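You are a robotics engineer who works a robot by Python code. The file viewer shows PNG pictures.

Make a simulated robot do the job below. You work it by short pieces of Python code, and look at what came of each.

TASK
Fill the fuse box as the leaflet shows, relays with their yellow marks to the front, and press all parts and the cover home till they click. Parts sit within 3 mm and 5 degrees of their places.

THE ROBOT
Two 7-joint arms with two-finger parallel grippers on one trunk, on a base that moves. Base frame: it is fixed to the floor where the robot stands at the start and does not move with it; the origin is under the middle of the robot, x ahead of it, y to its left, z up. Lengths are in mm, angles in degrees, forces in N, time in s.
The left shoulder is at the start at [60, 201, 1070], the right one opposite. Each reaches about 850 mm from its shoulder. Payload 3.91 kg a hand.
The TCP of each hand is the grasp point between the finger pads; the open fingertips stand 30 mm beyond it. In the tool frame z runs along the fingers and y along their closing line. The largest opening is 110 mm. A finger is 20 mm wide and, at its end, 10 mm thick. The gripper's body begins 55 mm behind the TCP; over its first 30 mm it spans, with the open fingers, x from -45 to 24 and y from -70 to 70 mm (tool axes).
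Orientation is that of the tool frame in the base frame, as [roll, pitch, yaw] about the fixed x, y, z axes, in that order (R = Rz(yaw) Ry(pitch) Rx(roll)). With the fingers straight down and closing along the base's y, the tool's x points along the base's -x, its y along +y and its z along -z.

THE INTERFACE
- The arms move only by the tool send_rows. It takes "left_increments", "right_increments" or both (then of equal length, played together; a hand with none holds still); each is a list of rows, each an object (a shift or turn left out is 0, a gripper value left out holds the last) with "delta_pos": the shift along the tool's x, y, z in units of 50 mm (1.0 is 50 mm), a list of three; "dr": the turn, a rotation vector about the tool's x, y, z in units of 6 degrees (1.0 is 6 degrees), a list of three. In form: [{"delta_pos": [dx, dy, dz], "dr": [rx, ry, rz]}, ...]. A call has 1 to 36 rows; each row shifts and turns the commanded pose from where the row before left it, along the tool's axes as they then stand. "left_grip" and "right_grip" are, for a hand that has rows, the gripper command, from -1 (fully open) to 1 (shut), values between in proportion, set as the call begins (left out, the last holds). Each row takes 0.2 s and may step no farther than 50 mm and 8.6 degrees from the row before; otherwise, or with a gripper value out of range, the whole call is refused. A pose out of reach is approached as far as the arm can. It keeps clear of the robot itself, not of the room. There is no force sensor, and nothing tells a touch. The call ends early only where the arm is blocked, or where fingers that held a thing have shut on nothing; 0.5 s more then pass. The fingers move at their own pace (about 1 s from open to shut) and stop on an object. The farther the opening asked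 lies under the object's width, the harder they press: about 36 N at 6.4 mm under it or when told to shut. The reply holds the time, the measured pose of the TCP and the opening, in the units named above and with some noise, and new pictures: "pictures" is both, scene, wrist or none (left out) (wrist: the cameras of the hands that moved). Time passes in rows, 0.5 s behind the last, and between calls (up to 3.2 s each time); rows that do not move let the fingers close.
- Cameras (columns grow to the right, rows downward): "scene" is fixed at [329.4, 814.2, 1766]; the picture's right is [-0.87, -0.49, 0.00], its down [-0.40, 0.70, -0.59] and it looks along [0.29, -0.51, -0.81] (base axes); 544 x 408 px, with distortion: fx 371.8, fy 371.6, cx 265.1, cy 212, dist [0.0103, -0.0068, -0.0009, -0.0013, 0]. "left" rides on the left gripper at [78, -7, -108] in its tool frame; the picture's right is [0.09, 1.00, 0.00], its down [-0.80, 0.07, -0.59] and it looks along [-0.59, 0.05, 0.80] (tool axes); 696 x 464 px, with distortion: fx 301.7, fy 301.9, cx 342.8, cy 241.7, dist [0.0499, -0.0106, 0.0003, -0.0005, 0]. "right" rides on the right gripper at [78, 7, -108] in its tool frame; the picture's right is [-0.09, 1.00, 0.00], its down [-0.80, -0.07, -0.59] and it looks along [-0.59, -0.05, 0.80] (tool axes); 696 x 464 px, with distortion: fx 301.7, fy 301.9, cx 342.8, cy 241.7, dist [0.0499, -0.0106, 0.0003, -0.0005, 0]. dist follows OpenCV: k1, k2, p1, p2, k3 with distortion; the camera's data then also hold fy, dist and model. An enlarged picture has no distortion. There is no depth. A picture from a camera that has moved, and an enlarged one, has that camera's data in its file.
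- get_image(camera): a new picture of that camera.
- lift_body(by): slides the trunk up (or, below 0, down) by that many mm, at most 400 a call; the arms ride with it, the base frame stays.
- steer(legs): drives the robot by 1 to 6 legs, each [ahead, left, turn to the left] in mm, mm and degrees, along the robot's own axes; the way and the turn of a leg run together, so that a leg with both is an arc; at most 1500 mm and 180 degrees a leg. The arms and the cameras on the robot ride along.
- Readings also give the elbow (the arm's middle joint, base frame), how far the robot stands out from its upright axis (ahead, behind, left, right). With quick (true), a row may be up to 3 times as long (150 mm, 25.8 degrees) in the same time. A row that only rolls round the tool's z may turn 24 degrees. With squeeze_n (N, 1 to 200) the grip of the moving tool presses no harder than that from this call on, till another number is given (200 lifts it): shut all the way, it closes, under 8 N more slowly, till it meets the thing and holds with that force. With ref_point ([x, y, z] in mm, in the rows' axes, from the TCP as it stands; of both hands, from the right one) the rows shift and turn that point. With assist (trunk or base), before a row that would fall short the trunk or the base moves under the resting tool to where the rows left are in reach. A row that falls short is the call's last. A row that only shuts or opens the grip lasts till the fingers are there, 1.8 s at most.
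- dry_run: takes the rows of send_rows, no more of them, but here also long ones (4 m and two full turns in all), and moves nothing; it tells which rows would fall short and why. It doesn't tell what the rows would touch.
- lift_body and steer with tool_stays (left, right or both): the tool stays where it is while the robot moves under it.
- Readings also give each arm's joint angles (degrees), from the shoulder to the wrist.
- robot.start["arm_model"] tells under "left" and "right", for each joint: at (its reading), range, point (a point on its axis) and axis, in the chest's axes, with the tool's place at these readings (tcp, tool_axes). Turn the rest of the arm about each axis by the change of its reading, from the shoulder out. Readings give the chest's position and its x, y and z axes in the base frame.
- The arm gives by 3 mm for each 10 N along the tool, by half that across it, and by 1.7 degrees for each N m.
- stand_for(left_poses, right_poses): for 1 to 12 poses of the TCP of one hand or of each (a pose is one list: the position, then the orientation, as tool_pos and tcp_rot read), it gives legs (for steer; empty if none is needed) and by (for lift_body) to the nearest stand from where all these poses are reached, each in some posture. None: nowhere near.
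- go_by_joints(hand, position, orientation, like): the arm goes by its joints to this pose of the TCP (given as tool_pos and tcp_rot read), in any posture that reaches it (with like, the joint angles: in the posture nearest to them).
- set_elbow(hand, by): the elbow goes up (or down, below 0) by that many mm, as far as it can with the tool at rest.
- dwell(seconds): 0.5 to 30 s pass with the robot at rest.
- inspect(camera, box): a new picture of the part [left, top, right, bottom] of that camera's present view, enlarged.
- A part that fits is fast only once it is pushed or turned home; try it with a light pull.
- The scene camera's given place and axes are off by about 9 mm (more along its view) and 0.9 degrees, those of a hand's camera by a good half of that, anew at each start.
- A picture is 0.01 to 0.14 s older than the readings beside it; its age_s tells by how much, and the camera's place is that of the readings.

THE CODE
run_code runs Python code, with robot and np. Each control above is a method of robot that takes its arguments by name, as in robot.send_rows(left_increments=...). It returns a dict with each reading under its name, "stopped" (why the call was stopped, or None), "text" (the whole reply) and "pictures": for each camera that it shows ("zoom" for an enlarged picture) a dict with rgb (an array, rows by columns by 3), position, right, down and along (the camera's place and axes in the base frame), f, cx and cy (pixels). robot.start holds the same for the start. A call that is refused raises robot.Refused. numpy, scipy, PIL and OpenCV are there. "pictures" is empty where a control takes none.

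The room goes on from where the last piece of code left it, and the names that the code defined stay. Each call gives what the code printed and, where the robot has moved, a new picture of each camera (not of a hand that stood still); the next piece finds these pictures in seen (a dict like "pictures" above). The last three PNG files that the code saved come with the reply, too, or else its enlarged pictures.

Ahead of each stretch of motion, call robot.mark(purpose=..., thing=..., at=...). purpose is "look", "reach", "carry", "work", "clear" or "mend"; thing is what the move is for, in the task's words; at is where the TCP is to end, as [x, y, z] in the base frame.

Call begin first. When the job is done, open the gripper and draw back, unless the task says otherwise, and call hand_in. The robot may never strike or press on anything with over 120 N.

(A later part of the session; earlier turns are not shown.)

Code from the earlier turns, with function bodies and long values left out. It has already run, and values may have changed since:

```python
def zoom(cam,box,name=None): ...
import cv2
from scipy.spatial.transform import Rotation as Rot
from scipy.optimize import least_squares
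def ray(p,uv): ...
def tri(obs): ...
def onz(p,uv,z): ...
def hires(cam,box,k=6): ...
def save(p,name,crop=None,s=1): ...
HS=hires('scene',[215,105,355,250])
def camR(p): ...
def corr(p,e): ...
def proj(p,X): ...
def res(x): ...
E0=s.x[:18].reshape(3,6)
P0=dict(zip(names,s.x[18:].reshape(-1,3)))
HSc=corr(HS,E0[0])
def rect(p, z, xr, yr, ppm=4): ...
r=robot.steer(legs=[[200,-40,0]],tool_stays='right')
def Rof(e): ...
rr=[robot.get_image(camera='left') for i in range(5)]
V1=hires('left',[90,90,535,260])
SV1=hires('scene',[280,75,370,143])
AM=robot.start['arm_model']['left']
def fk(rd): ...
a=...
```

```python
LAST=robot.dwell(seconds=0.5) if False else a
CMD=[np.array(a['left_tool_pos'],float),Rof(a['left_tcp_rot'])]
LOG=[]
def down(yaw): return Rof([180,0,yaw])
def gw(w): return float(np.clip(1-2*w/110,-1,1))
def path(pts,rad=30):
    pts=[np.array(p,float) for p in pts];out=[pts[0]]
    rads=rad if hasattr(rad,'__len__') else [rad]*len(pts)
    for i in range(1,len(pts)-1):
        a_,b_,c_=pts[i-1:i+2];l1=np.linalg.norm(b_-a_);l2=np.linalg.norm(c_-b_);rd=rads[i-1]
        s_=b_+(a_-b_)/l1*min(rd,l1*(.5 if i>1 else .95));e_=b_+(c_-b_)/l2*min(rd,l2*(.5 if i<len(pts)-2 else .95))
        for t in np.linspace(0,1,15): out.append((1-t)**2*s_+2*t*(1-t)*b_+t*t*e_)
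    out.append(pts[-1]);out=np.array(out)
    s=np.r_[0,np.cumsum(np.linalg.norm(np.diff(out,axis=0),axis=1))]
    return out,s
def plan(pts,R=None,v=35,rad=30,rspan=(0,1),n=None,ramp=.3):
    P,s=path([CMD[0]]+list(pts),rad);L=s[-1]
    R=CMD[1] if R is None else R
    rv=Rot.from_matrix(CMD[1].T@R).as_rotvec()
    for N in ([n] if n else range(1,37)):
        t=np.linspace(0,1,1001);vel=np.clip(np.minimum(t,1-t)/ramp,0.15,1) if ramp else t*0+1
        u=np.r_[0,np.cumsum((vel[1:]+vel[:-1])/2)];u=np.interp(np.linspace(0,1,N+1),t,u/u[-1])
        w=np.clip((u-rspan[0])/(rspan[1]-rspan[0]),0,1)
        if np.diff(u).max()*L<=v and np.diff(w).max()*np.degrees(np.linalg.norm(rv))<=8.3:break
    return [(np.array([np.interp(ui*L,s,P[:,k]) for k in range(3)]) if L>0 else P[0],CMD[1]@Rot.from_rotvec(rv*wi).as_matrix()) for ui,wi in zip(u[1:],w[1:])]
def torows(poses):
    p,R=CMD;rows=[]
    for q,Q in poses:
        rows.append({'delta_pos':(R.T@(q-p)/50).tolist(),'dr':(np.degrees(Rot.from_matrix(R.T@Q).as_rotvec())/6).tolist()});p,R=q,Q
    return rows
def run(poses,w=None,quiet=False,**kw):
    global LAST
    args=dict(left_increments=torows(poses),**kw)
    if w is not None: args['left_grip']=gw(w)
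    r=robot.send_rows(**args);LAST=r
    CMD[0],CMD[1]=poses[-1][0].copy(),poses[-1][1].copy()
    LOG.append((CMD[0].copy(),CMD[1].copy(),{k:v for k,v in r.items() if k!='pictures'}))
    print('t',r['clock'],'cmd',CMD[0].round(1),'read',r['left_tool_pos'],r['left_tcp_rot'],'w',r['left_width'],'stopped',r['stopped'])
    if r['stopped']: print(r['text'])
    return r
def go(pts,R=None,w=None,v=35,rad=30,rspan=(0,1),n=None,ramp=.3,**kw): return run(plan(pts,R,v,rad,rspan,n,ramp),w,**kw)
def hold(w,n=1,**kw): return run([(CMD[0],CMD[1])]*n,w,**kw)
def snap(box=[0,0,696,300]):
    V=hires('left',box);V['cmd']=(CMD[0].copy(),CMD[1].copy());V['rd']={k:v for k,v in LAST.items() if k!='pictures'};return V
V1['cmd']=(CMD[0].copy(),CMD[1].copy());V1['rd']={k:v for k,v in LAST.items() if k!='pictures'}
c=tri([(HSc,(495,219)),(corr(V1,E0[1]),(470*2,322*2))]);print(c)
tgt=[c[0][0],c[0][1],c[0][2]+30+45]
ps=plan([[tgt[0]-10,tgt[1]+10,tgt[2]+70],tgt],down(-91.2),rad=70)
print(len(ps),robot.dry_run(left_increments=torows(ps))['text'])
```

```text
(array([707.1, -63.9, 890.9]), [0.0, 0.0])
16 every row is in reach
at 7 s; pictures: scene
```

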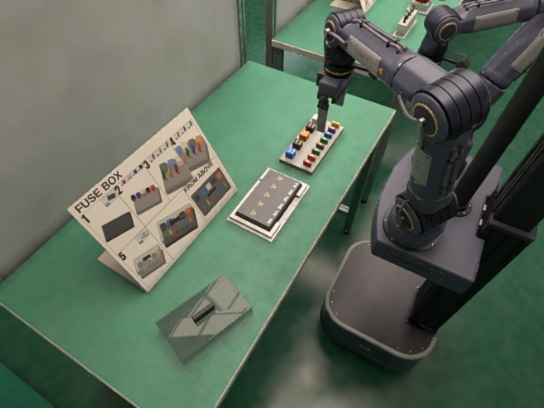

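```python
robot.mark(purpose='reach',thing='black relay',at=[707,-64,902])
run(ps,w=42)
V2=snap(); save(V2,'z1.png',s=0.33)
SV2=hires('scene',[255,100,345,168]); save(SV2,'z2.png',s=2)
print(V2['position'],LAST['text'])
```

```text
t 11.0 cmd [707.1 -63.9 965.9] read [706.9, -63.8, 967.8] [179.9, 0.0, -91.2] w 42.1 stopped None
[ 712.3 -142.  1075.9] clock: 11.0
left_tool_pos: [706.9, -63.8, 967.8]
left_tcp_rot: [179.9, 0.0, -91.2]
left_width: 42.1
left_joint angles: [-39.7, 52.1, -17.8, 77.8, -4.4, 60.9, 118.7]
left_elbow: [470.6, 69.5, 1323.6]
right_tool_pos: [403.5, -194.6, 1107.9]
right_tcp_rot: [179.9, -0.1, 180.0]
right_width: 110.0
right_joint angles: [-15.4, -19.4, 20.5, 128.4, -9.9, 81.4, 36.7]
right_elbow: [155.9, -378.8, 1360.7]
left joints allow a turn about the tool's z of: [320.0, -80.0]
trunk travel left (down, up): [-514.0, 76.0]
robot x, y, heading: [202.1, -42.2, -0.2]
stands out: [560.0, 287.0, 298.0, 414.0]
chest position: [204.4, -41.2, 1070.1]
chest axes: [[1.0, -0.0016, -0.0012], [0.0016, 1.0, 0.0007], [0.0012, -0.0007, 1.0]]
at 11 s; pictures: scene, left, z1.png, z2.png
```

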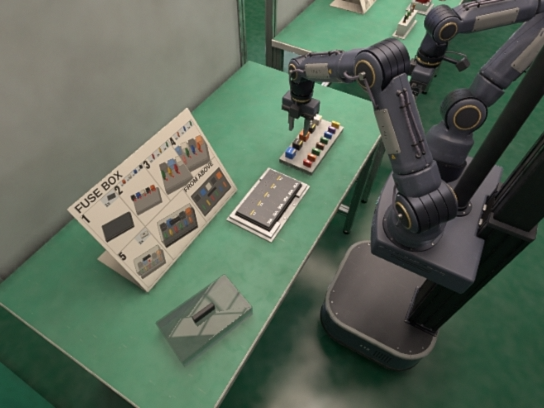

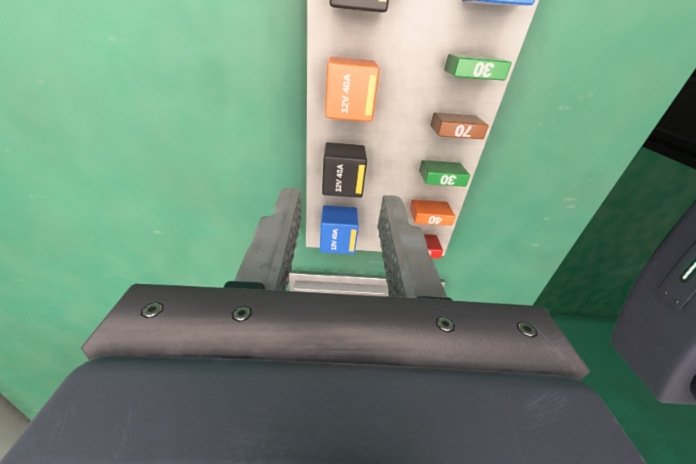

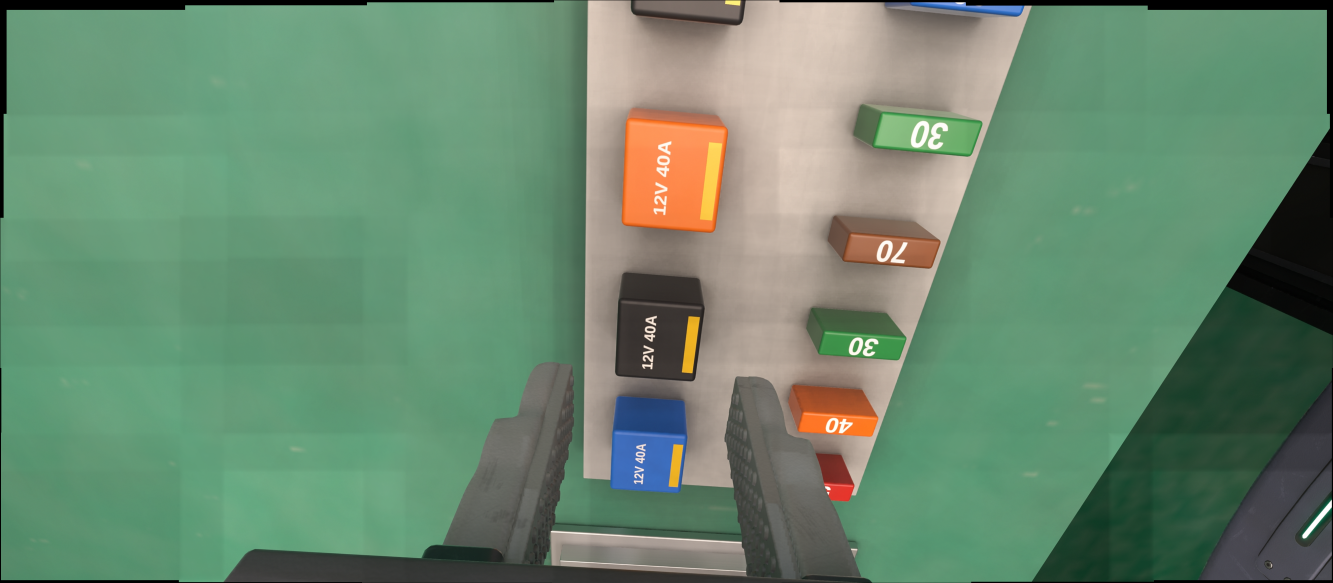

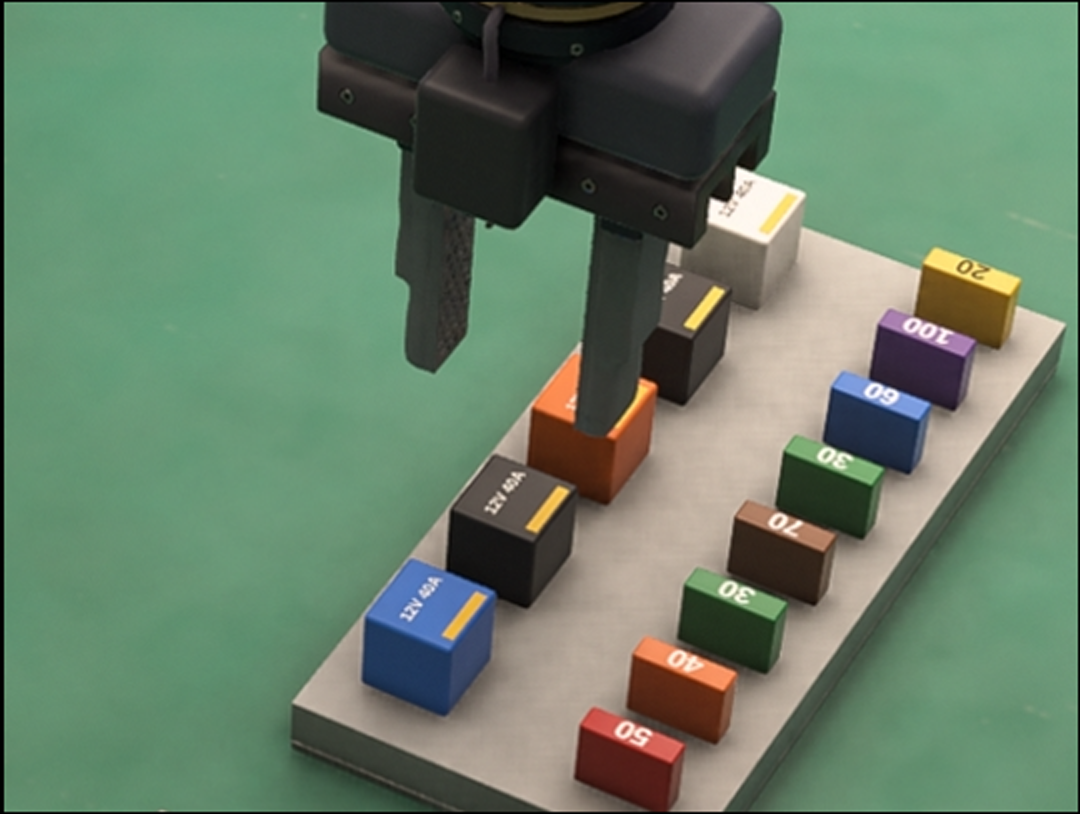

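```python
save(V2,'z1.png',(1450,780,2550,1560),1)
save(rect(corr(V1,E0[1]),882.2,(610,750),(75,300),6),'z2.png')
save(np.hstack([V1['rgb'][520:900,600:920],V1['rgb'][620:1000,2020:2340]]),'z3.png',s=2)
```

```text
at 11 s; pictures: z1.png, z2.png, z3.png
```

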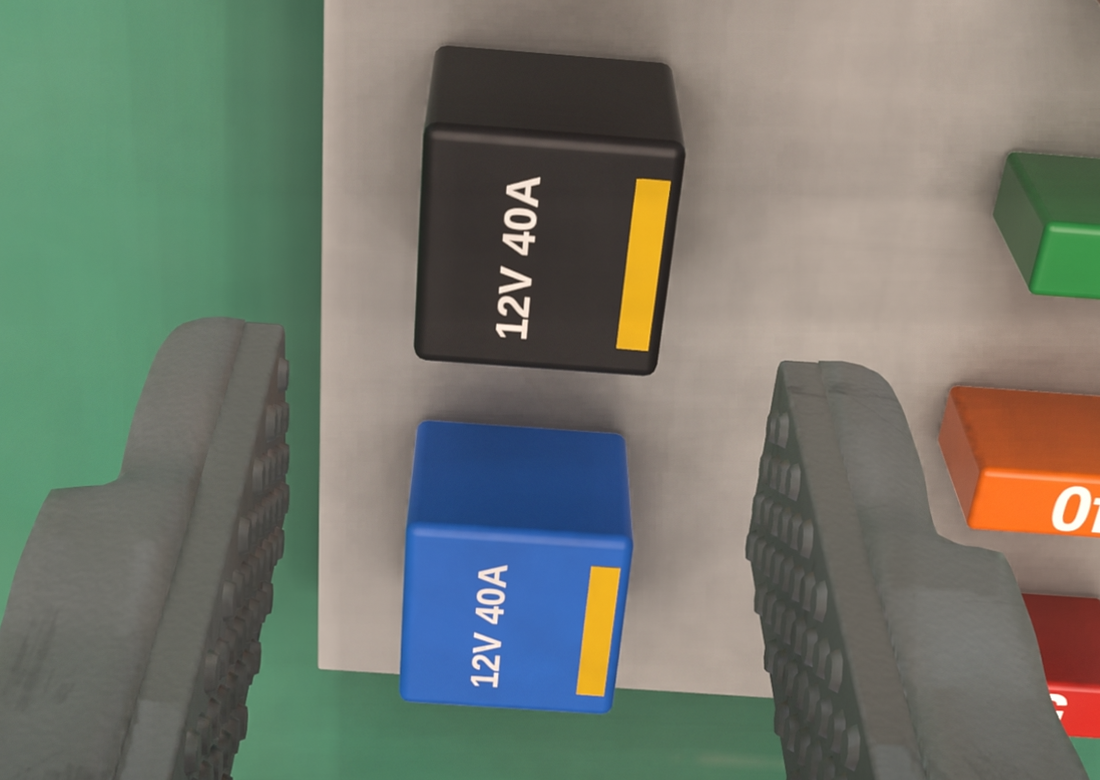

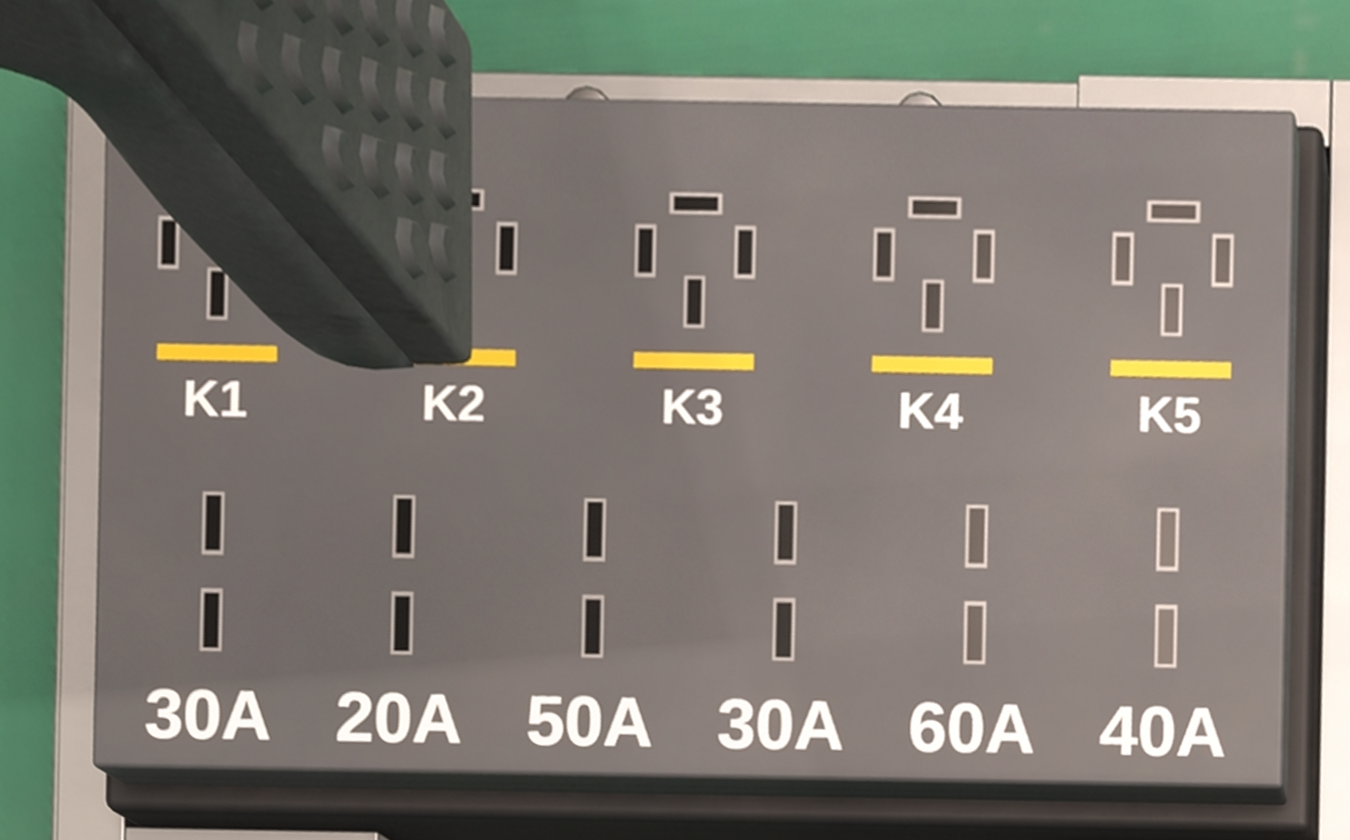

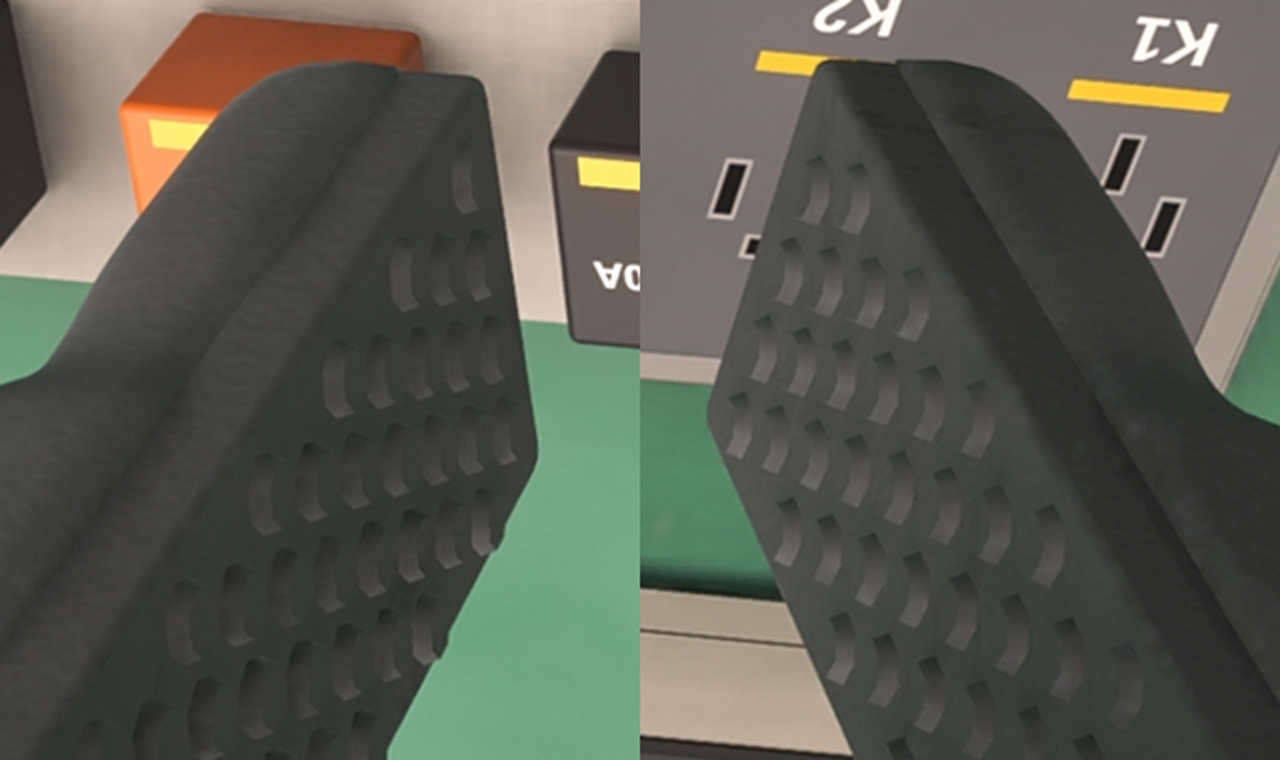

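```python
from scipy.ndimage import map_coordinates, gaussian_filter1d
import itertools, copy
def Rv(v): return Rot.from_rotvec(np.radians(v)).as_matrix()
# parameters: every object has pose [x,y,z,rx,ry,rz] of the middle of its top face
M={}
M['rel']=np.array([27.,27,26,1.0]); M['fus']=np.array([29.2,8.9,21.6,0.8]); M['trd']=np.array([118,246,15,0.])
M['mark']=np.array([-10.,3.6,20.]) # offset, depth, width
M['print']=np.array([31.3,8.0,-8.4,8.4,-18.4,2.8,20,8.8,3.6,-23.8,8.1,10.5,3.6,40,32])
M['boxd']=np.array([112.3,200,8,0.])
V1c=corr(V1,E0[1])
tr=np.array([tri([(HSc,a_),(V1c,(b_[0]*2,b_[1]*2))])[0] for a_,b_ in [((385,323),(638,357)),((581,405),(646,120)),((771,134),(46,60))]]);print(tr)
M['tray']=np.r_[(tr[0]+tr[2])/2,0,0,-1.2];M['trd'][:2]=np.linalg.norm(tr[0]-tr[1]),np.linalg.norm(tr[1]-tr[2])
RN=['Rblue','Rblk1','Rorg','Rblk2','Rwht'];FN=['F50','F40','F30a','F70','F30b','F60','F100','F20']
for n,(u,v) in zip(RN,[(312,123),(512,127),(711,132),(912,135),(1112,140)]):
    X=onz(HSc,proj(HSc,[740-v/4,60-u/4,P0['red'][2]]),891);M[n]=np.r_[X,0,0,-1.2]
for n,(u,v) in zip(FN,[(239,410),(367,412),(495,415),(622,418),(749,420),(876,423),(1003,426),(1132,428)]):
    M[n]=np.r_[740-v/4,60-u/4,P0['red'][2],0,0,-1.2]
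M['box']=np.r_[P0['K3']+Rv([0,0,-1.2])@[-12.9,0,0],0,0,-1.2]
def dims(M,n): return M['rel'] if n[0]=='R' else M['fus'] if n[0]=='F' else M['trd'] if n=='tray' else M[n+'d']
def rects(M,n):
    if n[0]=='R': m=M['mark'];return np.array([[m[0],0,m[1],m[2]]])
    if n!='box':return np.zeros((0,4))
    rx,b,f,sd,yo,yd,yw,sl,sw,fx,fo,fl,fw,rp,fp=M['print'];o=[]
    for i in range(5):
        y=(2-i)*rp;o+=[[rx+b,y,sw,sl],[rx+f,y,sl,sw],[rx,y+sd,sl,sw],[rx,y-sd,sl,sw],[rx+yo,y,yd,yw]]
    for i in range(6):
        y=(2.5-i)*fp;o+=[[fx+fo,y,fl,fw],[fx-fo,y,fl,fw]]
    return np.array(o)
def hit(C,X,c,R,h):
    o=(C-c)@R;d=(X-C)@R;d=np.where(abs(d)<1e-9,1e-9,d)
    t1=(-h-o)/d;t2=(h-o)/d;a=np.minimum(t1,t2).max(-1);b=np.maximum(t1,t2).min(-1)
    return (a<b)&(a<1)&(b>0)
def handboxes(p,R,w):
    B=[([0,s*(w/2+6),-15],[12,7.5,46.5]) for s in(1,-1)]+[([0,s*(w/2+10),-30],[13,11,40]) for s in(1,-1)]+[([-10,0,-105],[36,74,53])]
    return [(p+R@np.array(c,float),R,np.array(h,float)) for c,h in B]
def findedge(img,uv,nrm,S,mode):
    t=np.stack([-nrm[:,1],nrm[:,0]],1);ss=np.arange(-S-3,S+3.01,.5);tt=np.array([-2,-1,0,1,2.])
    G=uv[:,None,None]+ss[None,:,None,None]*nrm[:,None,None]+tt[None,None,:,None]*t[:,None,None]
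    G=G.reshape(len(uv),-1,2).astype(np.float32)
    pr=cv2.remap(img,G[...,0],G[...,1],cv2.INTER_LINEAR).reshape(len(uv),len(ss),5,3).astype(float).mean(2)
    g=gaussian_filter1d(pr,1.4,axis=1,order=1)*2
    g=np.linalg.norm(g,axis=2) if mode=='any' else -(g[...,0]+g[...,1])*.8
    sc=g*np.exp(-.5*(ss/(S*1.0))**2);sc[:,:6]=0;sc[:,-6:]=0
    i=np.clip(sc.argmax(1),1,len(ss)-2);k=np.arange(len(uv))
    for _ in range(2):
        i=np.clip(i+(g[k,i+1]>g[k,i])*1-(g[k,i-1]>g[k,i])*1,1,len(ss)-2)
    a,b,c=g[k,i-1],g[k,i],g[k,i+1];d=np.clip((a-c)/(2*(a-2*b+c)-1e-9),-1,1)
    return uv+nrm*(ss[i]+d*.5)[:,None],(b>3)&(b>=a)&(b>=c)&(pr.sum(2).min(1)>0)
def measure(M,p,names,S,occ=[],allobj=None,step=2.0):
    out=[];C=p['position'];H,W=p['rgb'].shape[:2]
    allobj=RN+FN if allobj is None else allobj
    for n in names:
        R=Rv(M[n][3:]);d=dims(M,n);h=d[:3]/2-d[3];c=M[n][:3]-R[:,2]*d[2]/2;Cl=(C-c)@R
        def fin(X,N,T,mode,SS):
            uv=proj(p,X);t=proj(p,X+T*.1)-uv;t/=np.linalg.norm(t,axis=1)[:,None];nr=np.stack([-t[:,1],t[:,0]],1)
            nr*=np.sign(((proj(p,X+N*.1)-uv)*nr).sum(1))[:,None]
            ok=(uv[:,0]>12)&(uv[:,0]<W-12)&(uv[:,1]>12)&(uv[:,1]<H-12)&((X-C)@p['along']>20)
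            for m in allobj:
                if m!=n:
                    Rm=Rv(M[m][3:]);dm=dims(M,m);ok&=~hit(C,X,M[m][:3]-Rm[:,2]*dm[2]/2,Rm,dm[:3]/2+1.0)
            for b in occ: ok&=~hit(C,X,*b)
            m_,g=findedge(p['rgb'],np.clip(uv,-100,9000),nr,SS,mode);return m_,nr,ok&g
        SG=[];NN=[];TT=[]
        if n!='box':
          for ax in range(3):
            i,j=[k for k in range(3) if k!=ax]
            for si,sj in itertools.product((1,-1),(1,-1)):
                vi=si*Cl[i]>d[i]/2;vj=sj*Cl[j]>d[j]/2
                if n=='tray':
                    if not(j==2 and sj==1):continue
                elif vi==vj:continue
                k=int(min(30,max(3,(2*h[ax]-2)/step)))
                sg=np.zeros((k,3));sg[:,ax]=np.linspace(-1,1,k)*(1-1.2/h[ax]);sg[:,i]=si;sg[:,j]=sj
                T=np.eye(3)[ax];N=np.cross(T,sg[0]*h-Cl);N/=np.linalg.norm(N);N*=np.sign(N[i]*si+N[j]*sj)
                SG.append(sg);NN.append(np.tile(N,(k,1)));TT.append(np.tile(T,(k,1)))
          SG,NN,TT=map(np.vstack,(SG,NN,TT))
          m_,nr,ok=fin(c+(SG*h+NN*d[3])@R.T,NN@R.T,TT@R.T,'any',S)
          if ok.sum():out.append(dict(n=n,k='sil',sg=SG[ok],N=NN[ok],m=m_[ok],nr=nr[ok]))
        rc=rects(M,n)
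        if len(rc):
            ID=[];SG=[];NN=[];TT=[]
            for q,r_ in enumerate(rc):
                for ax in(0,1):
                    for s_ in(1,-1):
                        k=max(2,int(r_[2+ax]/step))
                        for t in np.linspace(-1,1,k)*(1-2.0/r_[2+ax]):
                            sg=[0,0];sg[ax]=t;sg[1-ax]=s_;ID.append(q);SG.append(sg);TT.append(np.eye(3)[ax]);NN.append(np.eye(3)[1-ax]*s_)
            ID,SG,NN,TT=map(np.array,(ID,SG,NN,TT))
            X=M[n][:3]+(rc[ID,:2]+SG*rc[ID,2:]/2)@R[:,:2].T
            m_,nr,ok=fin(X,NN@R.T,TT@R.T,'bright',S)
            if ok.sum():out.append(dict(n=n,k='rect',id=ID[ok],sg=SG[ok],m=m_[ok],nr=nr[ok]))
    return out
def pts3(M,g):
    n=g['n'];R=Rv(M[n][3:])
    if g['k']=='sil':
        d=dims(M,n);return M[n][:3]+(g['sg']*(d[:3]/2-d[3])+g['N']*d[3]-[0,0,d[2]/2])@R.T
    rc=rects(M,n)[g['id']];return M[n][:3]+(rc[:,:2]+g['sg']*rc[:,2:]/2)@R[:,:2].T
def eres(M,p,G): return np.concatenate([((proj(p,pts3(M,g))-g['m'])*g['nr']).sum(1) for g in G]) if G else np.zeros(0)
def rob(r,c=1.0): return np.sign(r)*c*np.sqrt(np.log1p((r/c)**2))
def solve(M,free,fun,nfev=15):
    idx=[(k,np.arange(len(M[k])) if i is None else np.array(i)) for k,i in free.items()]
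    x0=np.concatenate([M[k][i] for k,i in idx])
    def put(x):
        Q=dict(M);o=0;x=x+x0
        for k,i in idx: v=M[k].copy();v[i]=x[o:o+len(i)];Q[k]=v;o+=len(i)
        return Q
    s=least_squares(lambda x:fun(put(x)),x0*0,max_nfev=nfev,x_scale='jac',diff_step=None)
    M.update(put(s.x));return s
def draw(M,p,G,name,crop=None,s=1):
    im=p['rgb'].copy()
    for g in G:
        for a_,b_ in zip(proj(p,pts3(M,g)),g['m']):
            cv2.circle(im,(int(round(b_[0])),int(round(b_[1]))),2,(255,0,255),-1);cv2.circle(im,(int(round(a_[0])),int(round(a_[1]))),1,(0,255,255),-1)
    save(im,name,crop,s)
VS={'S':HS,'V1':V1,'V2':V2}
M['eS']=E0[0].copy();M['eV1']=E0[1].copy();M['eV2']=E0[1].copy();M['mount']=E0[1].copy()
def occof(k):
    V=VS[k]
    if 'rd' not in V:return []
    p=corr(V,M['e'+k]);q=corr(V,M['mount']);D=camR(p)@camR(q).T
    return handboxes(p['position']+D@(np.array(V['rd']['left_tool_pos'])-q['position']),D@Rof(V['rd']['left_tcp_rot']),V['rd']['left_width'])
ALL=RN+FN+['tray','box'];GG={}
for k in VS:
    for S_ in ([3,3] if k=='S' else [20,10,5]):
        GG[k]=measure(M,corr(VS[k],M['e'+k]),ALL if S_<12 else RN+FN+['tray'],S_,occof(k))
        e0=M['e'+k].copy()
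        solve(M,{'e'+k:None},lambda Q:np.r_[rob(eres(Q,corr(VS[k],Q['e'+k]),GG[k]),S_/3),(Q['e'+k]-e0)/[1,1,1,.1,.1,.1]])
    print(k,M['e'+k].round(2),np.median(abs(eres(M,corr(VS[k],M['e'+k]),GG[k]))))
draw(M,corr(V2,M['eV2']),GG['V2'],'z1.png',(1600,0,3200,1600),.7);draw(M,corr(V1,M['eV1']),GG['V1'],'z2.png',None,.6)
```

```text
[[ 735.4   15.   863.6]
 [ 612.2   17.   862.9]
 [ 609.2 -246.7  858.2]]
S [ 1.51 -0.   -4.4   0.37 -0.51 -0.16] 0.5277673051928286
V1 [-0.31 -5.63 -2.   -0.26 -0.07  0.33] 0.821512358184442
V2 [ 0.78  5.17  3.02  2.49 -0.23 -0.22] 1.922130195962077
at 11 s; pictures: z1.png, z2.png
```

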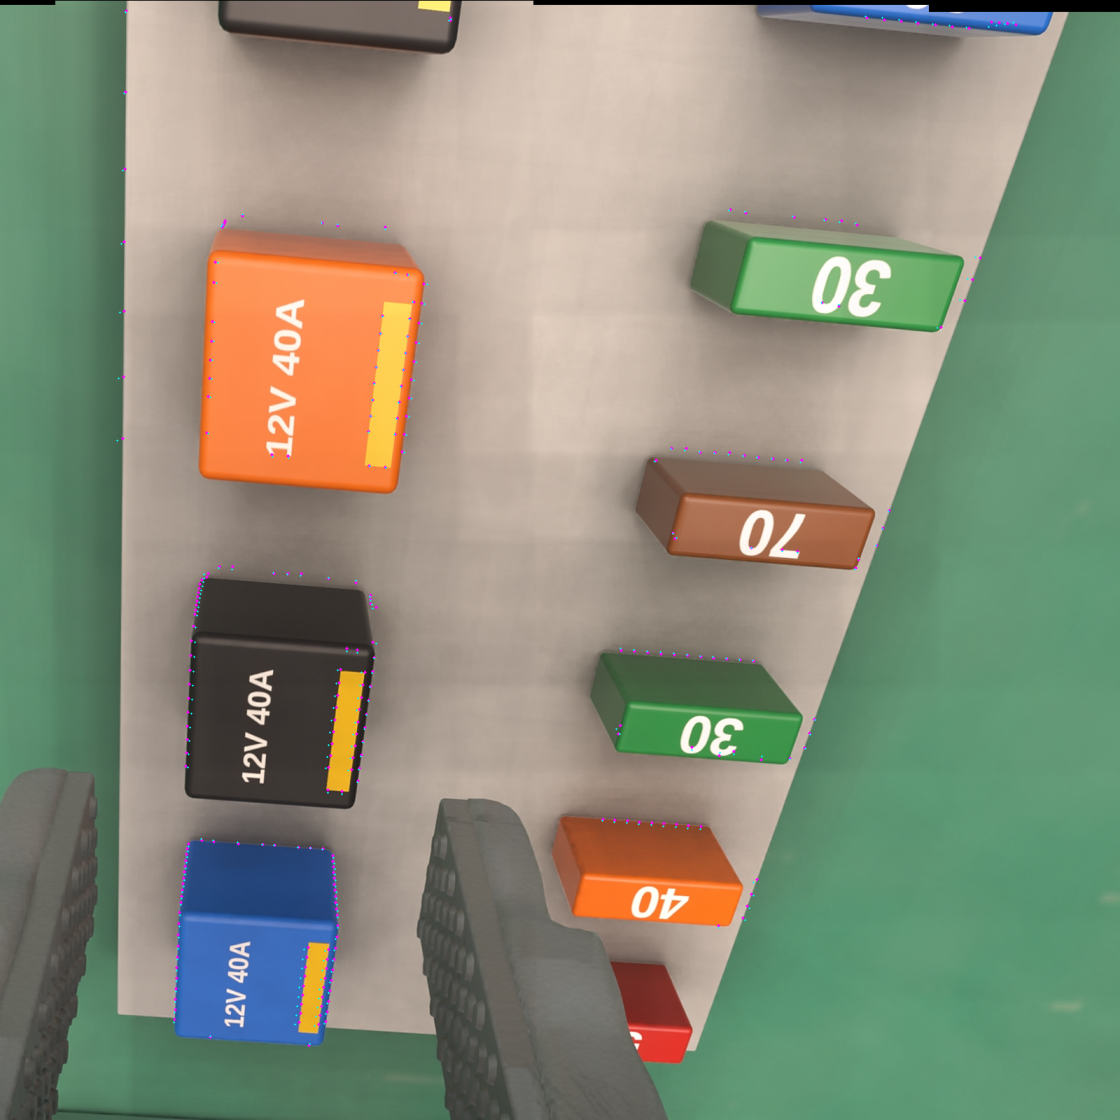

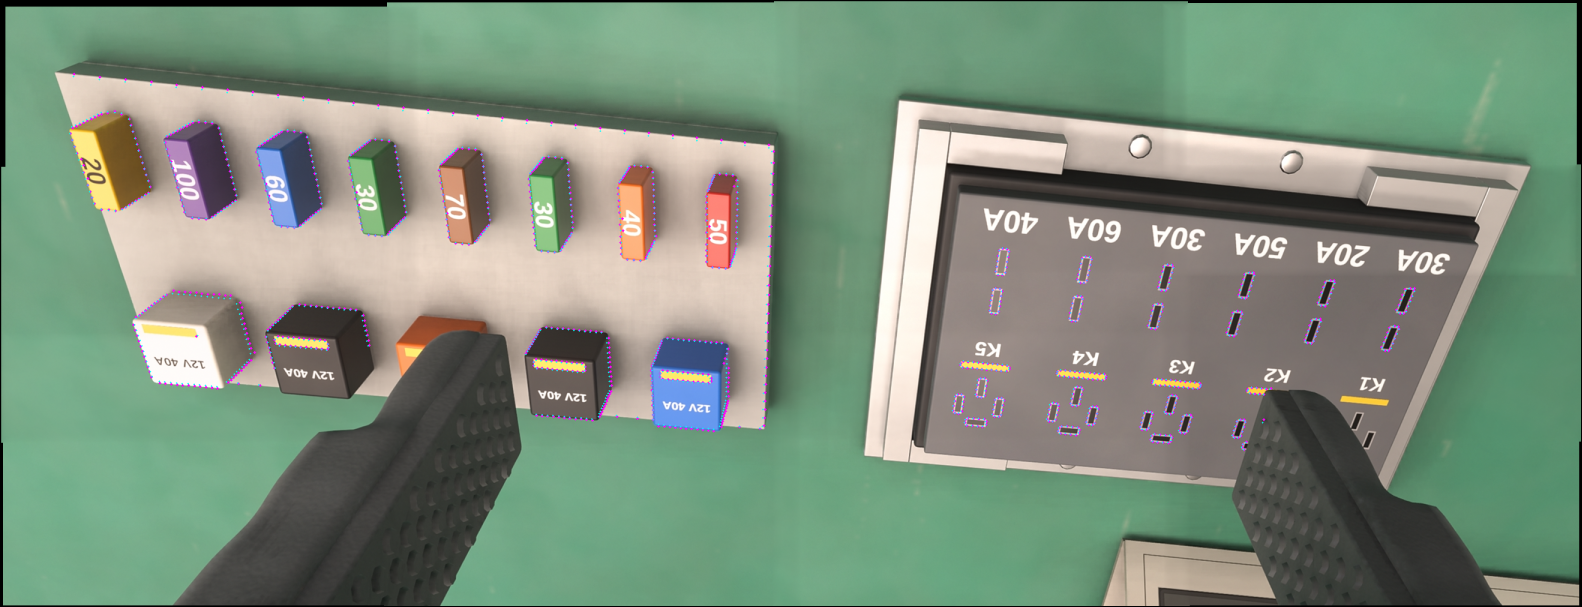

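```python
seed={'Rorg':(675,175),'Rblk1':(659,342),'Rblue':(649,464),'F30b':(926,135),'F70':(891,251),'F30a':(862,346),'F40':(838,425)}
M['eV2']=E0[1].copy()
solve(M,{'eV2':None},lambda Q:np.r_[np.concatenate([proj(corr(V2,Q['eV2']),Q[n][:3])-np.array(uv)/.33 for n,uv in seed.items()])/5,(Q['eV2']-E0[1])/[4,4,4,.5,.5,.5]])
print(M['eV2'])
# nominal camera in the tool frame
def camintool(V):
    Rt=Rof(V['rd']['left_tcp_rot']);return Rt.T@(V['position']-V['rd']['left_tool_pos']),Rt.T@camR(V)
print(camintool(V1),camintool(V2))
Rct=Rot.from_matrix([camintool(V1)[1],camintool(V2)[1]]).mean().as_matrix();pct=np.array([78.,-6.9,-108.2])
def toolcam(V,e):
    q=dict(V);q['position']=pct;q['right'],q['down'],q['along']=Rct.T;return corr(q,e)
FT=[(V1,109.8,1,-1,(843.5,558.5)),(V1,109.8,-1,-1,(870,750)),(V1,109.8,1,1,(2109,649)),(V1,109.8,-1,1,(2052.5,827.5)),(V2,42.1,1,-1,(1733,1102)),(V2,42.1,1,1,(2229,1140))]
M['fing']=np.array([9.5,.5,29.7])
def fres(Q):
    a_,d_,z_=Q['fing']
    return np.concatenate([proj(toolcam(V,Q['mount']),[sx*a_,sy*(w/2+d_),z_])-uv for V,w,sx,sy,uv in FT])
def priors(Q):
    r=[Q['eS']/[5,5,8,.5,.5,.5],Q['mount']/[3,3,4,.3,.3,.3],fres(Q)/2.5,(Q['fing']-[9.5,.5,29.7])/[1,.4,.4],(Q['print'][13:]-[40,32])/.02]
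    for k in VS:
        if k[0]=='V': r.append((Q['e'+k]-Q['mount'])/[.8,.8,.8,.08,.08,.08])
    r.append([(Q[n][2]-dims(Q,n)[2]-Q['tray'][2])/.03 for n in RN+FN])
    r.append([(Q['rel'][0]-Q['rel'][1])/.1,(Q['rel'][3]-1)/.5,(Q['fus'][3]-.8)/.5])
    return np.concatenate(r)
def joint(Ss,keys):
  for S_ in Ss:
    for k in keys: GG[k]=measure(M,corr(VS[k],M['e'+k]),ALL,3 if k=='S' else min(S_,5) if k=='V1' else S_,occof(k),step=3)
    free={n:[0,1,2,5] for n in ALL};free.update({'e'+k:None for k in keys});free.update(mount=None,fing=None,rel=None,fus=None,mark=None,trd=[0,1],print=list(range(1,15)))
    s=solve(M,free,lambda Q:np.concatenate([rob(eres(Q,corr(VS[k],Q['e'+k]),GG[k]),max(1,S_/4) if k=='V2' else 1)/1.5 for k in keys]+[priors(Q)]),nfev=6)
    print(S_,round(s.cost),[np.median(abs(eres(M,corr(VS[k],M['e'+k]),GG[k]))).round(2) for k in keys])
import time;t=time.time()
joint([16,8,4],list(VS));print(time.time()-t)
np.set_printoptions(suppress=True,linewidth=160)
for k in M: print(k,M[k].round(2))
print(fres(M).round(1))
draw(M,corr(V2,M['eV2']),GG['V2'],'z1.png',(1600,0,3200,1600),.7)
```

```text
[-0.4610547  -2.10892805 -2.12241646  0.67660606  0.06713941  0.51036146]
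(array([  78.27848373,   -5.94733623, -108.2740882 ]), array([[ 0.08802145, -0.80032924, -0.59306436],
       [ 0.9961163 ,  0.07199292,  0.05068854],
       [ 0.00212891, -0.59522276,  0.80355792]])) (array([  78.06976038,   -6.84783221, -108.11211638]), array([[ 0.08816319, -0.80035988, -0.59300196],
       [ 0.99610252,  0.07242244,  0.05034648],
       [ 0.00265135, -0.59512945,  0.80362548]]))
16 95986 [np.float64(0.51), np.float64(0.75), np.float64(3.98)]
8 73612 [np.float64(0.54), np.float64(0.73), np.float64(3.27)]
4 54406 [np.float64(0.58), np.float64(0.73), np.float64(2.13)]
5.439973592758179
rel [27.05 27.04 26.45  0.93]
fus [29.16  8.88 22.04  0.83]
trd [123.31 264.03  15.     0.  ]
mark [-10.07   3.61  20.  ]
print [ 31.3    8.    -8.41   8.39 -18.39   2.79  20.02   8.83   3.62 -23.79   8.1   10.52   3.63  40.    32.  ]
boxd [112.3 200.    8.    0. ]
tray [ 672.16 -115.66  861.35    0.      0.     -1.19]
Rblue [707.31 -13.75 890.57   0.     0.    -1.21]
Rblk1 [706.32 -63.49 890.57   0.     0.    -1.18]
Rorg [ 705.06 -113.01  890.55    0.      0.     -1.18]
Rblk2 [ 704.32 -162.97  890.56    0.      0.     -1.25]
Rwht [ 703.1  -212.75  890.55    0.      0.     -1.26]
F50 [637.52   0.23 886.08   0.     0.    -1.25]
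F40 [637.02 -31.75 886.09   0.     0.    -1.27]
F30a [636.26 -63.74 886.1    0.     0.    -1.26]
F70 [635.5  -95.51 886.09   0.     0.    -1.24]
F30b [ 634.98 -127.26  886.09    0.      0.     -1.27]
F60 [ 634.26 -159.08  886.08    0.      0.     -1.04]
F100 [ 633.52 -190.77  886.08    0.      0.     -1.31]
F20 [ 633.01 -223.01  886.09    0.      0.     -1.22]
box [675.97 186.83 882.23   0.     0.    -1.19]
eS [ 1.51  0.01 -4.31  0.37 -0.51 -0.16]
eV1 [-0.31 -5.64 -1.99 -0.26 -0.07  0.33]
eV2 [-0.47 -2.12 -2.12  0.68  0.07  0.5 ]
mount [-0.46 -1.38 -0.51  0.18 -0.13  0.24]
fing [ 9.47  0.33 29.87]
[ 5.2 -4.7  5.5 -1.3 45.7  4.5 40.4  7.9 23.6  1.1 33.   1.7]
at 11 s; pictures: z1.png
```

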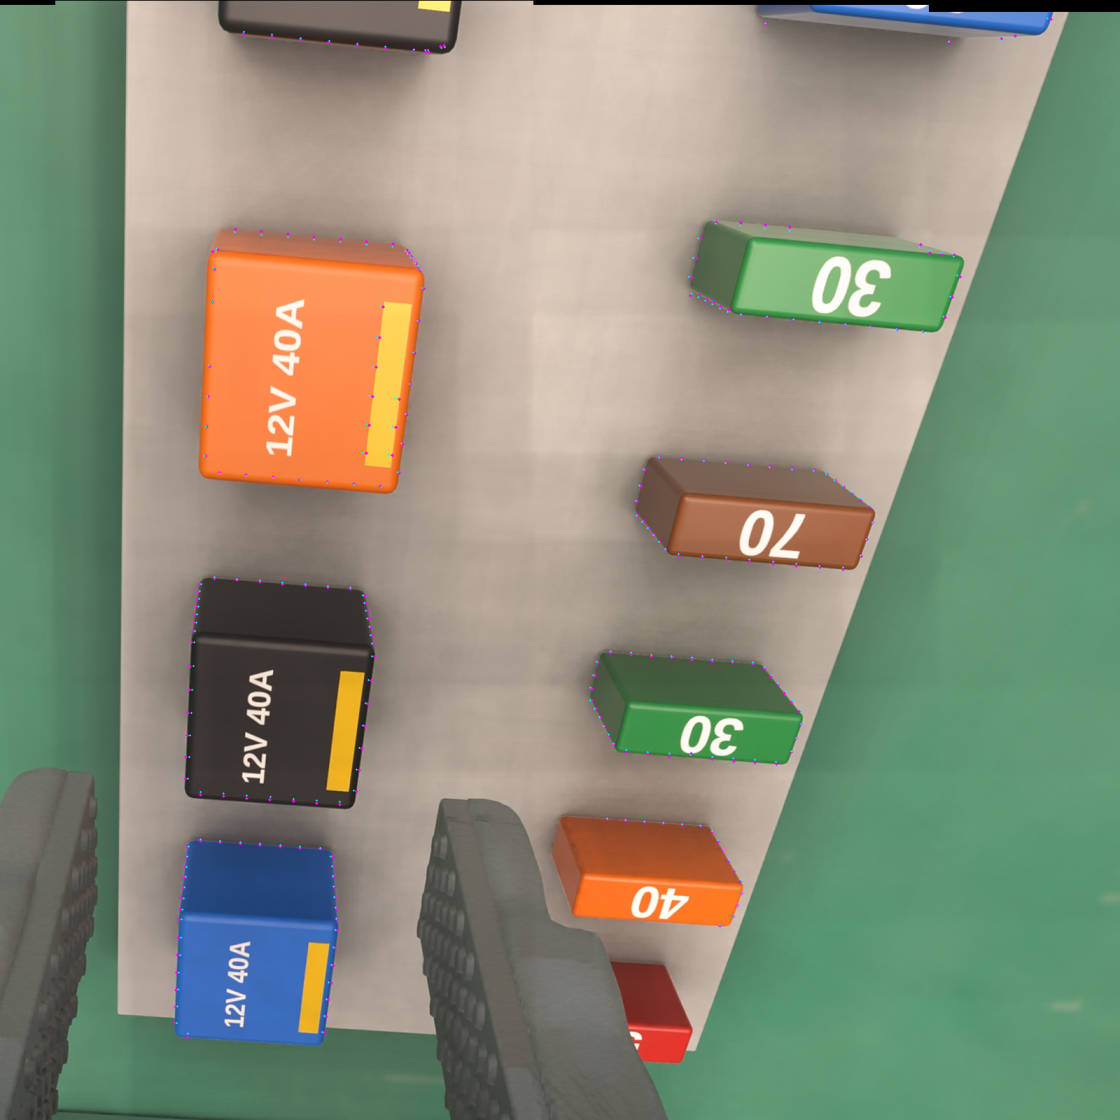

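```python
def solve(M,free,efun,pfun,c=1.0,it=5,sig=1.5):
    idx=[(k,np.arange(len(M[k])) if i is None else np.array(i)) for k,i in free.items()]
    x=np.concatenate([M[k][i] for k,i in idx])
    def put(x):
        Q=dict(M);o=0
        for k,i in idx: v=M[k].copy();v[i]=x[o:o+len(i)];Q[k]=v;o+=len(i)
        return Q
    def f(x):Q=put(x);return np.r_[efun(Q),pfun(Q)]
    ne=len(efun(M))
    for _ in range(it):
        r=f(x);J=np.stack([(f(x+1e-4*e)-r)/1e-4 for e in np.eye(len(x))],1);dx=x*0
        for __ in range(4):
            w=np.ones(len(r));w[:ne]=1/np.sqrt(1+((r+J@dx)[:ne]/c)**2)/sig
            A=J*w[:,None];H=A.T@A+1e-6*np.eye(len(x));dx=-np.linalg.solve(H,A.T@(r*w))
        x=x+dx
    M.update(put(x));return np.sqrt(np.diag(np.linalg.inv(H)))
def joint(Ss,keys,names=None):
  for S_ in Ss:
    for k in keys: GG[k]=measure(M,corr(VS[k],M['e'+k]),VS[k].get('names',ALL),3 if k=='S' else min(S_,5) if k=='V1' else S_,occof(k),step=3,allobj=VS[k].get('objs'))
    free={n:[0,1,2,5] for n in ALL};free.update({'e'+k:None for k in keys});free.update(mount=None,fing=None,rel=None,fus=None,mark=None,trd=[0,1],print=list(range(1,15)))
    sd=solve(M,free,lambda Q:np.concatenate([eres(Q,corr(VS[k],Q['e'+k]),GG[k]) for k in keys]),priors,c=max(.7,S_/4),it=2)
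    print(S_,[(len(e),float(np.median(abs(e)).round(2))) for e in [eres(M,corr(VS[k],M['e'+k]),GG[k]) for k in keys]])
M['tray'][2]=864.2
cs=np.array([onz(corr(HS,M['eS']),uv,864.2) for uv in [(385,323),(581,405),(771,134)]]);M['tray'][:2]=(cs[0]+cs[2])[:2]/2;M['trd'][:2]=np.linalg.norm(cs[0]-cs[1]),np.linalg.norm(cs[1]-cs[2])
joint([16,12,8,4,3],list(VS))
for k in M: print(k,M[k].round(2))
print(fres(M).round(1))
draw(M,corr(V2,M['eV2']),GG['V2'],'z1.png',(1600,0,3200,1600),.7)
```

```text
16 [(938, 0.26), (829, 0.19), (365, 0.34)]
12 [(977, 0.23), (854, 0.19), (376, 0.26)]
8 [(961, 0.22), (838, 0.17), (366, 0.2)]
4 [(958, 0.21), (830, 0.14), (366, 0.17)]
3 [(959, 0.21), (835, 0.13), (366, 0.16)]
rel [27.92 27.9  27.26  1.57]
fus [29.08  9.05 22.35  1.35]
trd [123.85 259.61  15.     0.  ]
mark [-10.76   3.67  20.18]
print [ 31.3    8.03  -8.45   8.36 -18.35   2.7   20.18   9.04   3.8  -23.74   8.1   10.67   3.85  40.    32.  ]
boxd [112.3 200.    8.    0. ]
tray [ 669.18 -111.54  869.1     0.      0.     -1.29]
Rblue [706.41 -12.36 896.37   0.     0.    -1.24]
Rblk1 [705.29 -62.38 896.36   0.     0.    -1.37]
Rorg [ 704.17 -112.39  896.37    0.      0.     -1.3 ]
Rblk2 [ 703.08 -162.32  896.36    0.      0.     -1.08]
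Rwht [ 701.93 -212.27  896.36    0.      0.     -1.39]
F50 [636.67   1.17 891.45   0.     0.    -1.25]
F40 [635.96 -30.8  891.45   0.     0.    -1.22]
F30a [635.23 -62.79 891.45   0.     0.    -1.2 ]
F70 [634.53 -94.82 891.45   0.     0.    -1.22]
F30b [ 633.81 -126.81  891.45    0.      0.     -1.34]
F60 [ 633.08 -158.76  891.45    0.      0.     -1.29]
F100 [ 632.38 -190.75  891.45    0.      0.     -1.19]
F20 [ 631.67 -222.74  891.45    0.      0.     -1.26]
box [675.47 188.31 886.71   0.     0.    -1.25]
eS [ -1.16  -1.99 -12.56   0.34  -0.39  -0.1 ]
eV1 [ 2.25 -1.3  -6.81 -0.01 -0.25  0.41]
eV2 [ 1.81 -1.26 -6.52 -0.05 -0.28  0.48]
mount [ 2.14 -1.04 -6.57 -0.03 -0.25  0.44]
fing [ 9.68  0.65 29.77]
[-1.4 -1.1  0.1 -1.2  0.  -0.1 -0.8  1.   1.8  1.9  0.6 -0.3]
at 11 s; pictures: z1.png
```

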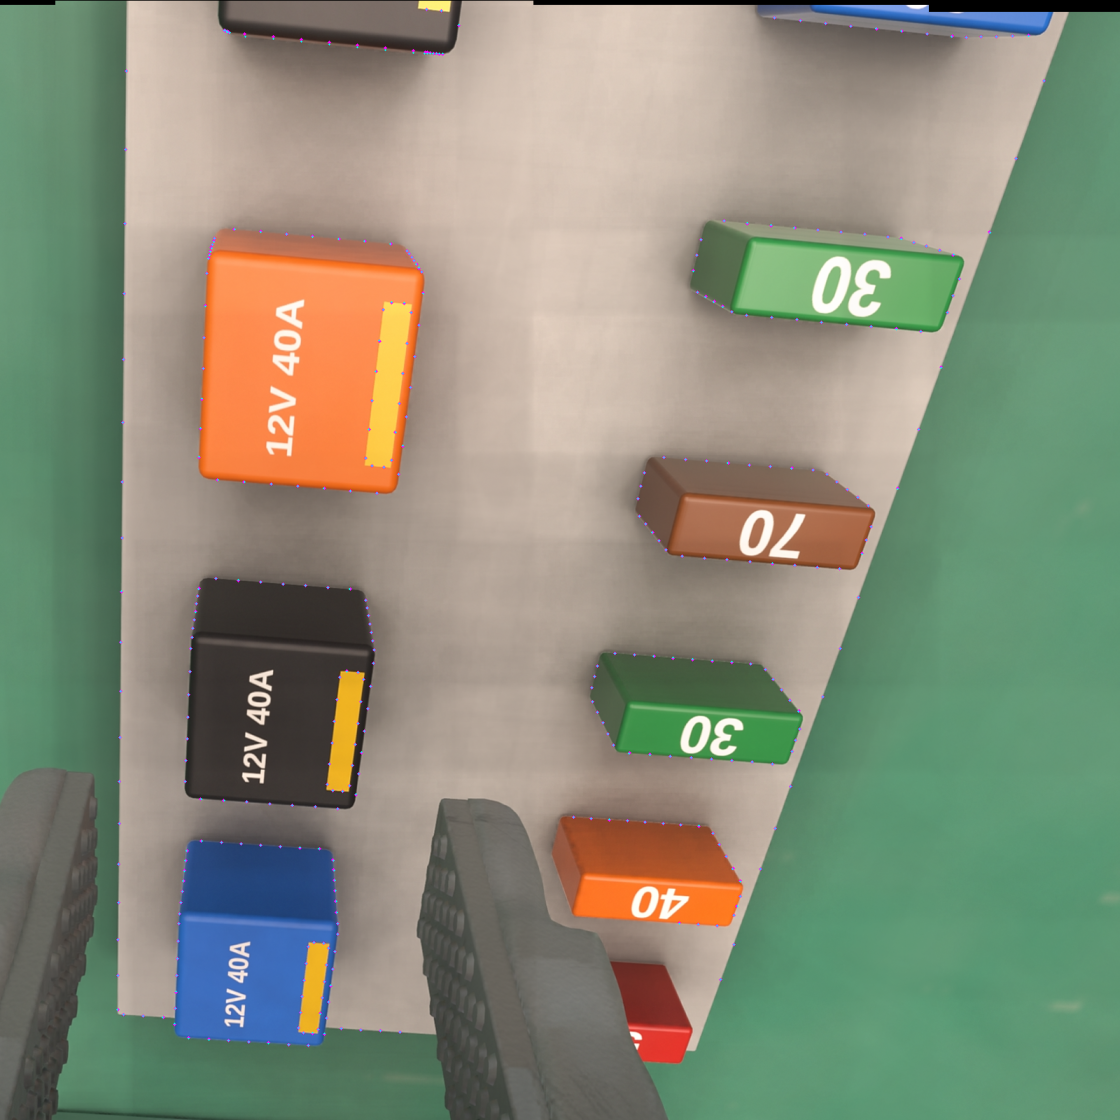

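```python
def truetool(V,e):
    p=corr(V,e);q=toolcam(V,M['mount']);R=camR(p)@camR(q).T
    return p['position']-R@q['position'],R
def eul(R): return Rot.from_matrix(R).as_euler('xyz',degrees=True).round(2)
for k in('V1','V2'):
    p,R=truetool(VS[k],M['e'+k]);print(k,p.round(2),eul(R),'cmd',VS[k]['cmd'][0].round(2),eul(VS[k]['cmd'][1]))
def tocmd(T,pt,Rt):
    # commanded pose that brings the true tool from T to (pt,Rt)
    return CMD[0]+(np.array(pt)-T[0]),Rt@T[1].T@CMD[1]
T=truetool(V2,M['eV2'])
YAW=-1.26
pg,Rg=tocmd(T,M['Rblk1'][:3]+[0,0,11],down(-90+YAW))
go([pg+[0,0,30],pg],Rg,v=20,rspan=(0,.5))
NV=[2]
def locate(V,names,objs,Ss=(14,7,3),e0=None,extra=[]):
    NV[0]+=1;k='V%d'%NV[0];VS[k]=V;M['e'+k]=(M['mount'] if e0 is None else e0).copy();V['names']=names;V['objs']=objs
    for S_ in Ss:
        GG[k]=measure(M,corr(V,M['e'+k]),names,S_,occof(k)+extra,allobj=objs)
        sd=solve(M,{'e'+k:None},lambda Q:eres(Q,corr(V,Q['e'+k]),GG[k]),lambda Q:(Q['e'+k]-Q['mount'])/[1,1,1,.1,.1,.1]*(3 if S_>5 else 1),c=max(.7,S_/4),it=2)
    e=eres(M,corr(V,M['e'+k]),GG[k]);T=truetool(V,M['e'+k]);V['T']=T;V['k']=k
    print(k,'n',len(e),'med',np.median(abs(e)).round(2),'e-mount',(M['e'+k]-M['mount']).round(2),'\n  true',T[0].round(2),eul(T[1]),'true-cmd',(T[0]-CMD[0]).round(2),np.degrees(Rot.from_matrix(T[1]@CMD[1].T).as_rotvec()).round(2))
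    return T
V=snap([130,0,660,290]);T=locate(V,RN+FN+['tray'],RN+FN);save(V,'z1.png',s=.4)
print(M['Rblk1'][:3]-T[0])
```

```text
V1 [ 566.72   60.36 1172.68] [179.9   -0.12 179.93] cmd [ 567.4   59.3 1172.6] [179.9  -0.1 179.9]
V2 [707.28 -63.95 967.56] [179.91   0.01 -91.24] cmd [707.1 -63.9 965.9] [-180.     0.   -91.2]
t 12.5 cmd [705.1 -62.3 905.7] read [706.2, -62.7, 906.7] [179.9, 0.1, -91.2] w 42.1 stopped None
V3 n 393 med 0.35 e-mount [-0.72  0.19  0.02 -0.06 -0.08 -0.02] 
  true [705.13 -61.62 907.73] [179.89   0.01 -91.27] true-cmd [0.02 0.7  2.03] [ 0.03  0.2  -0.05]
[  0.15695905  -0.75491632 -11.37137985]
at 12 s; pictures: scene, left, z1.png
```

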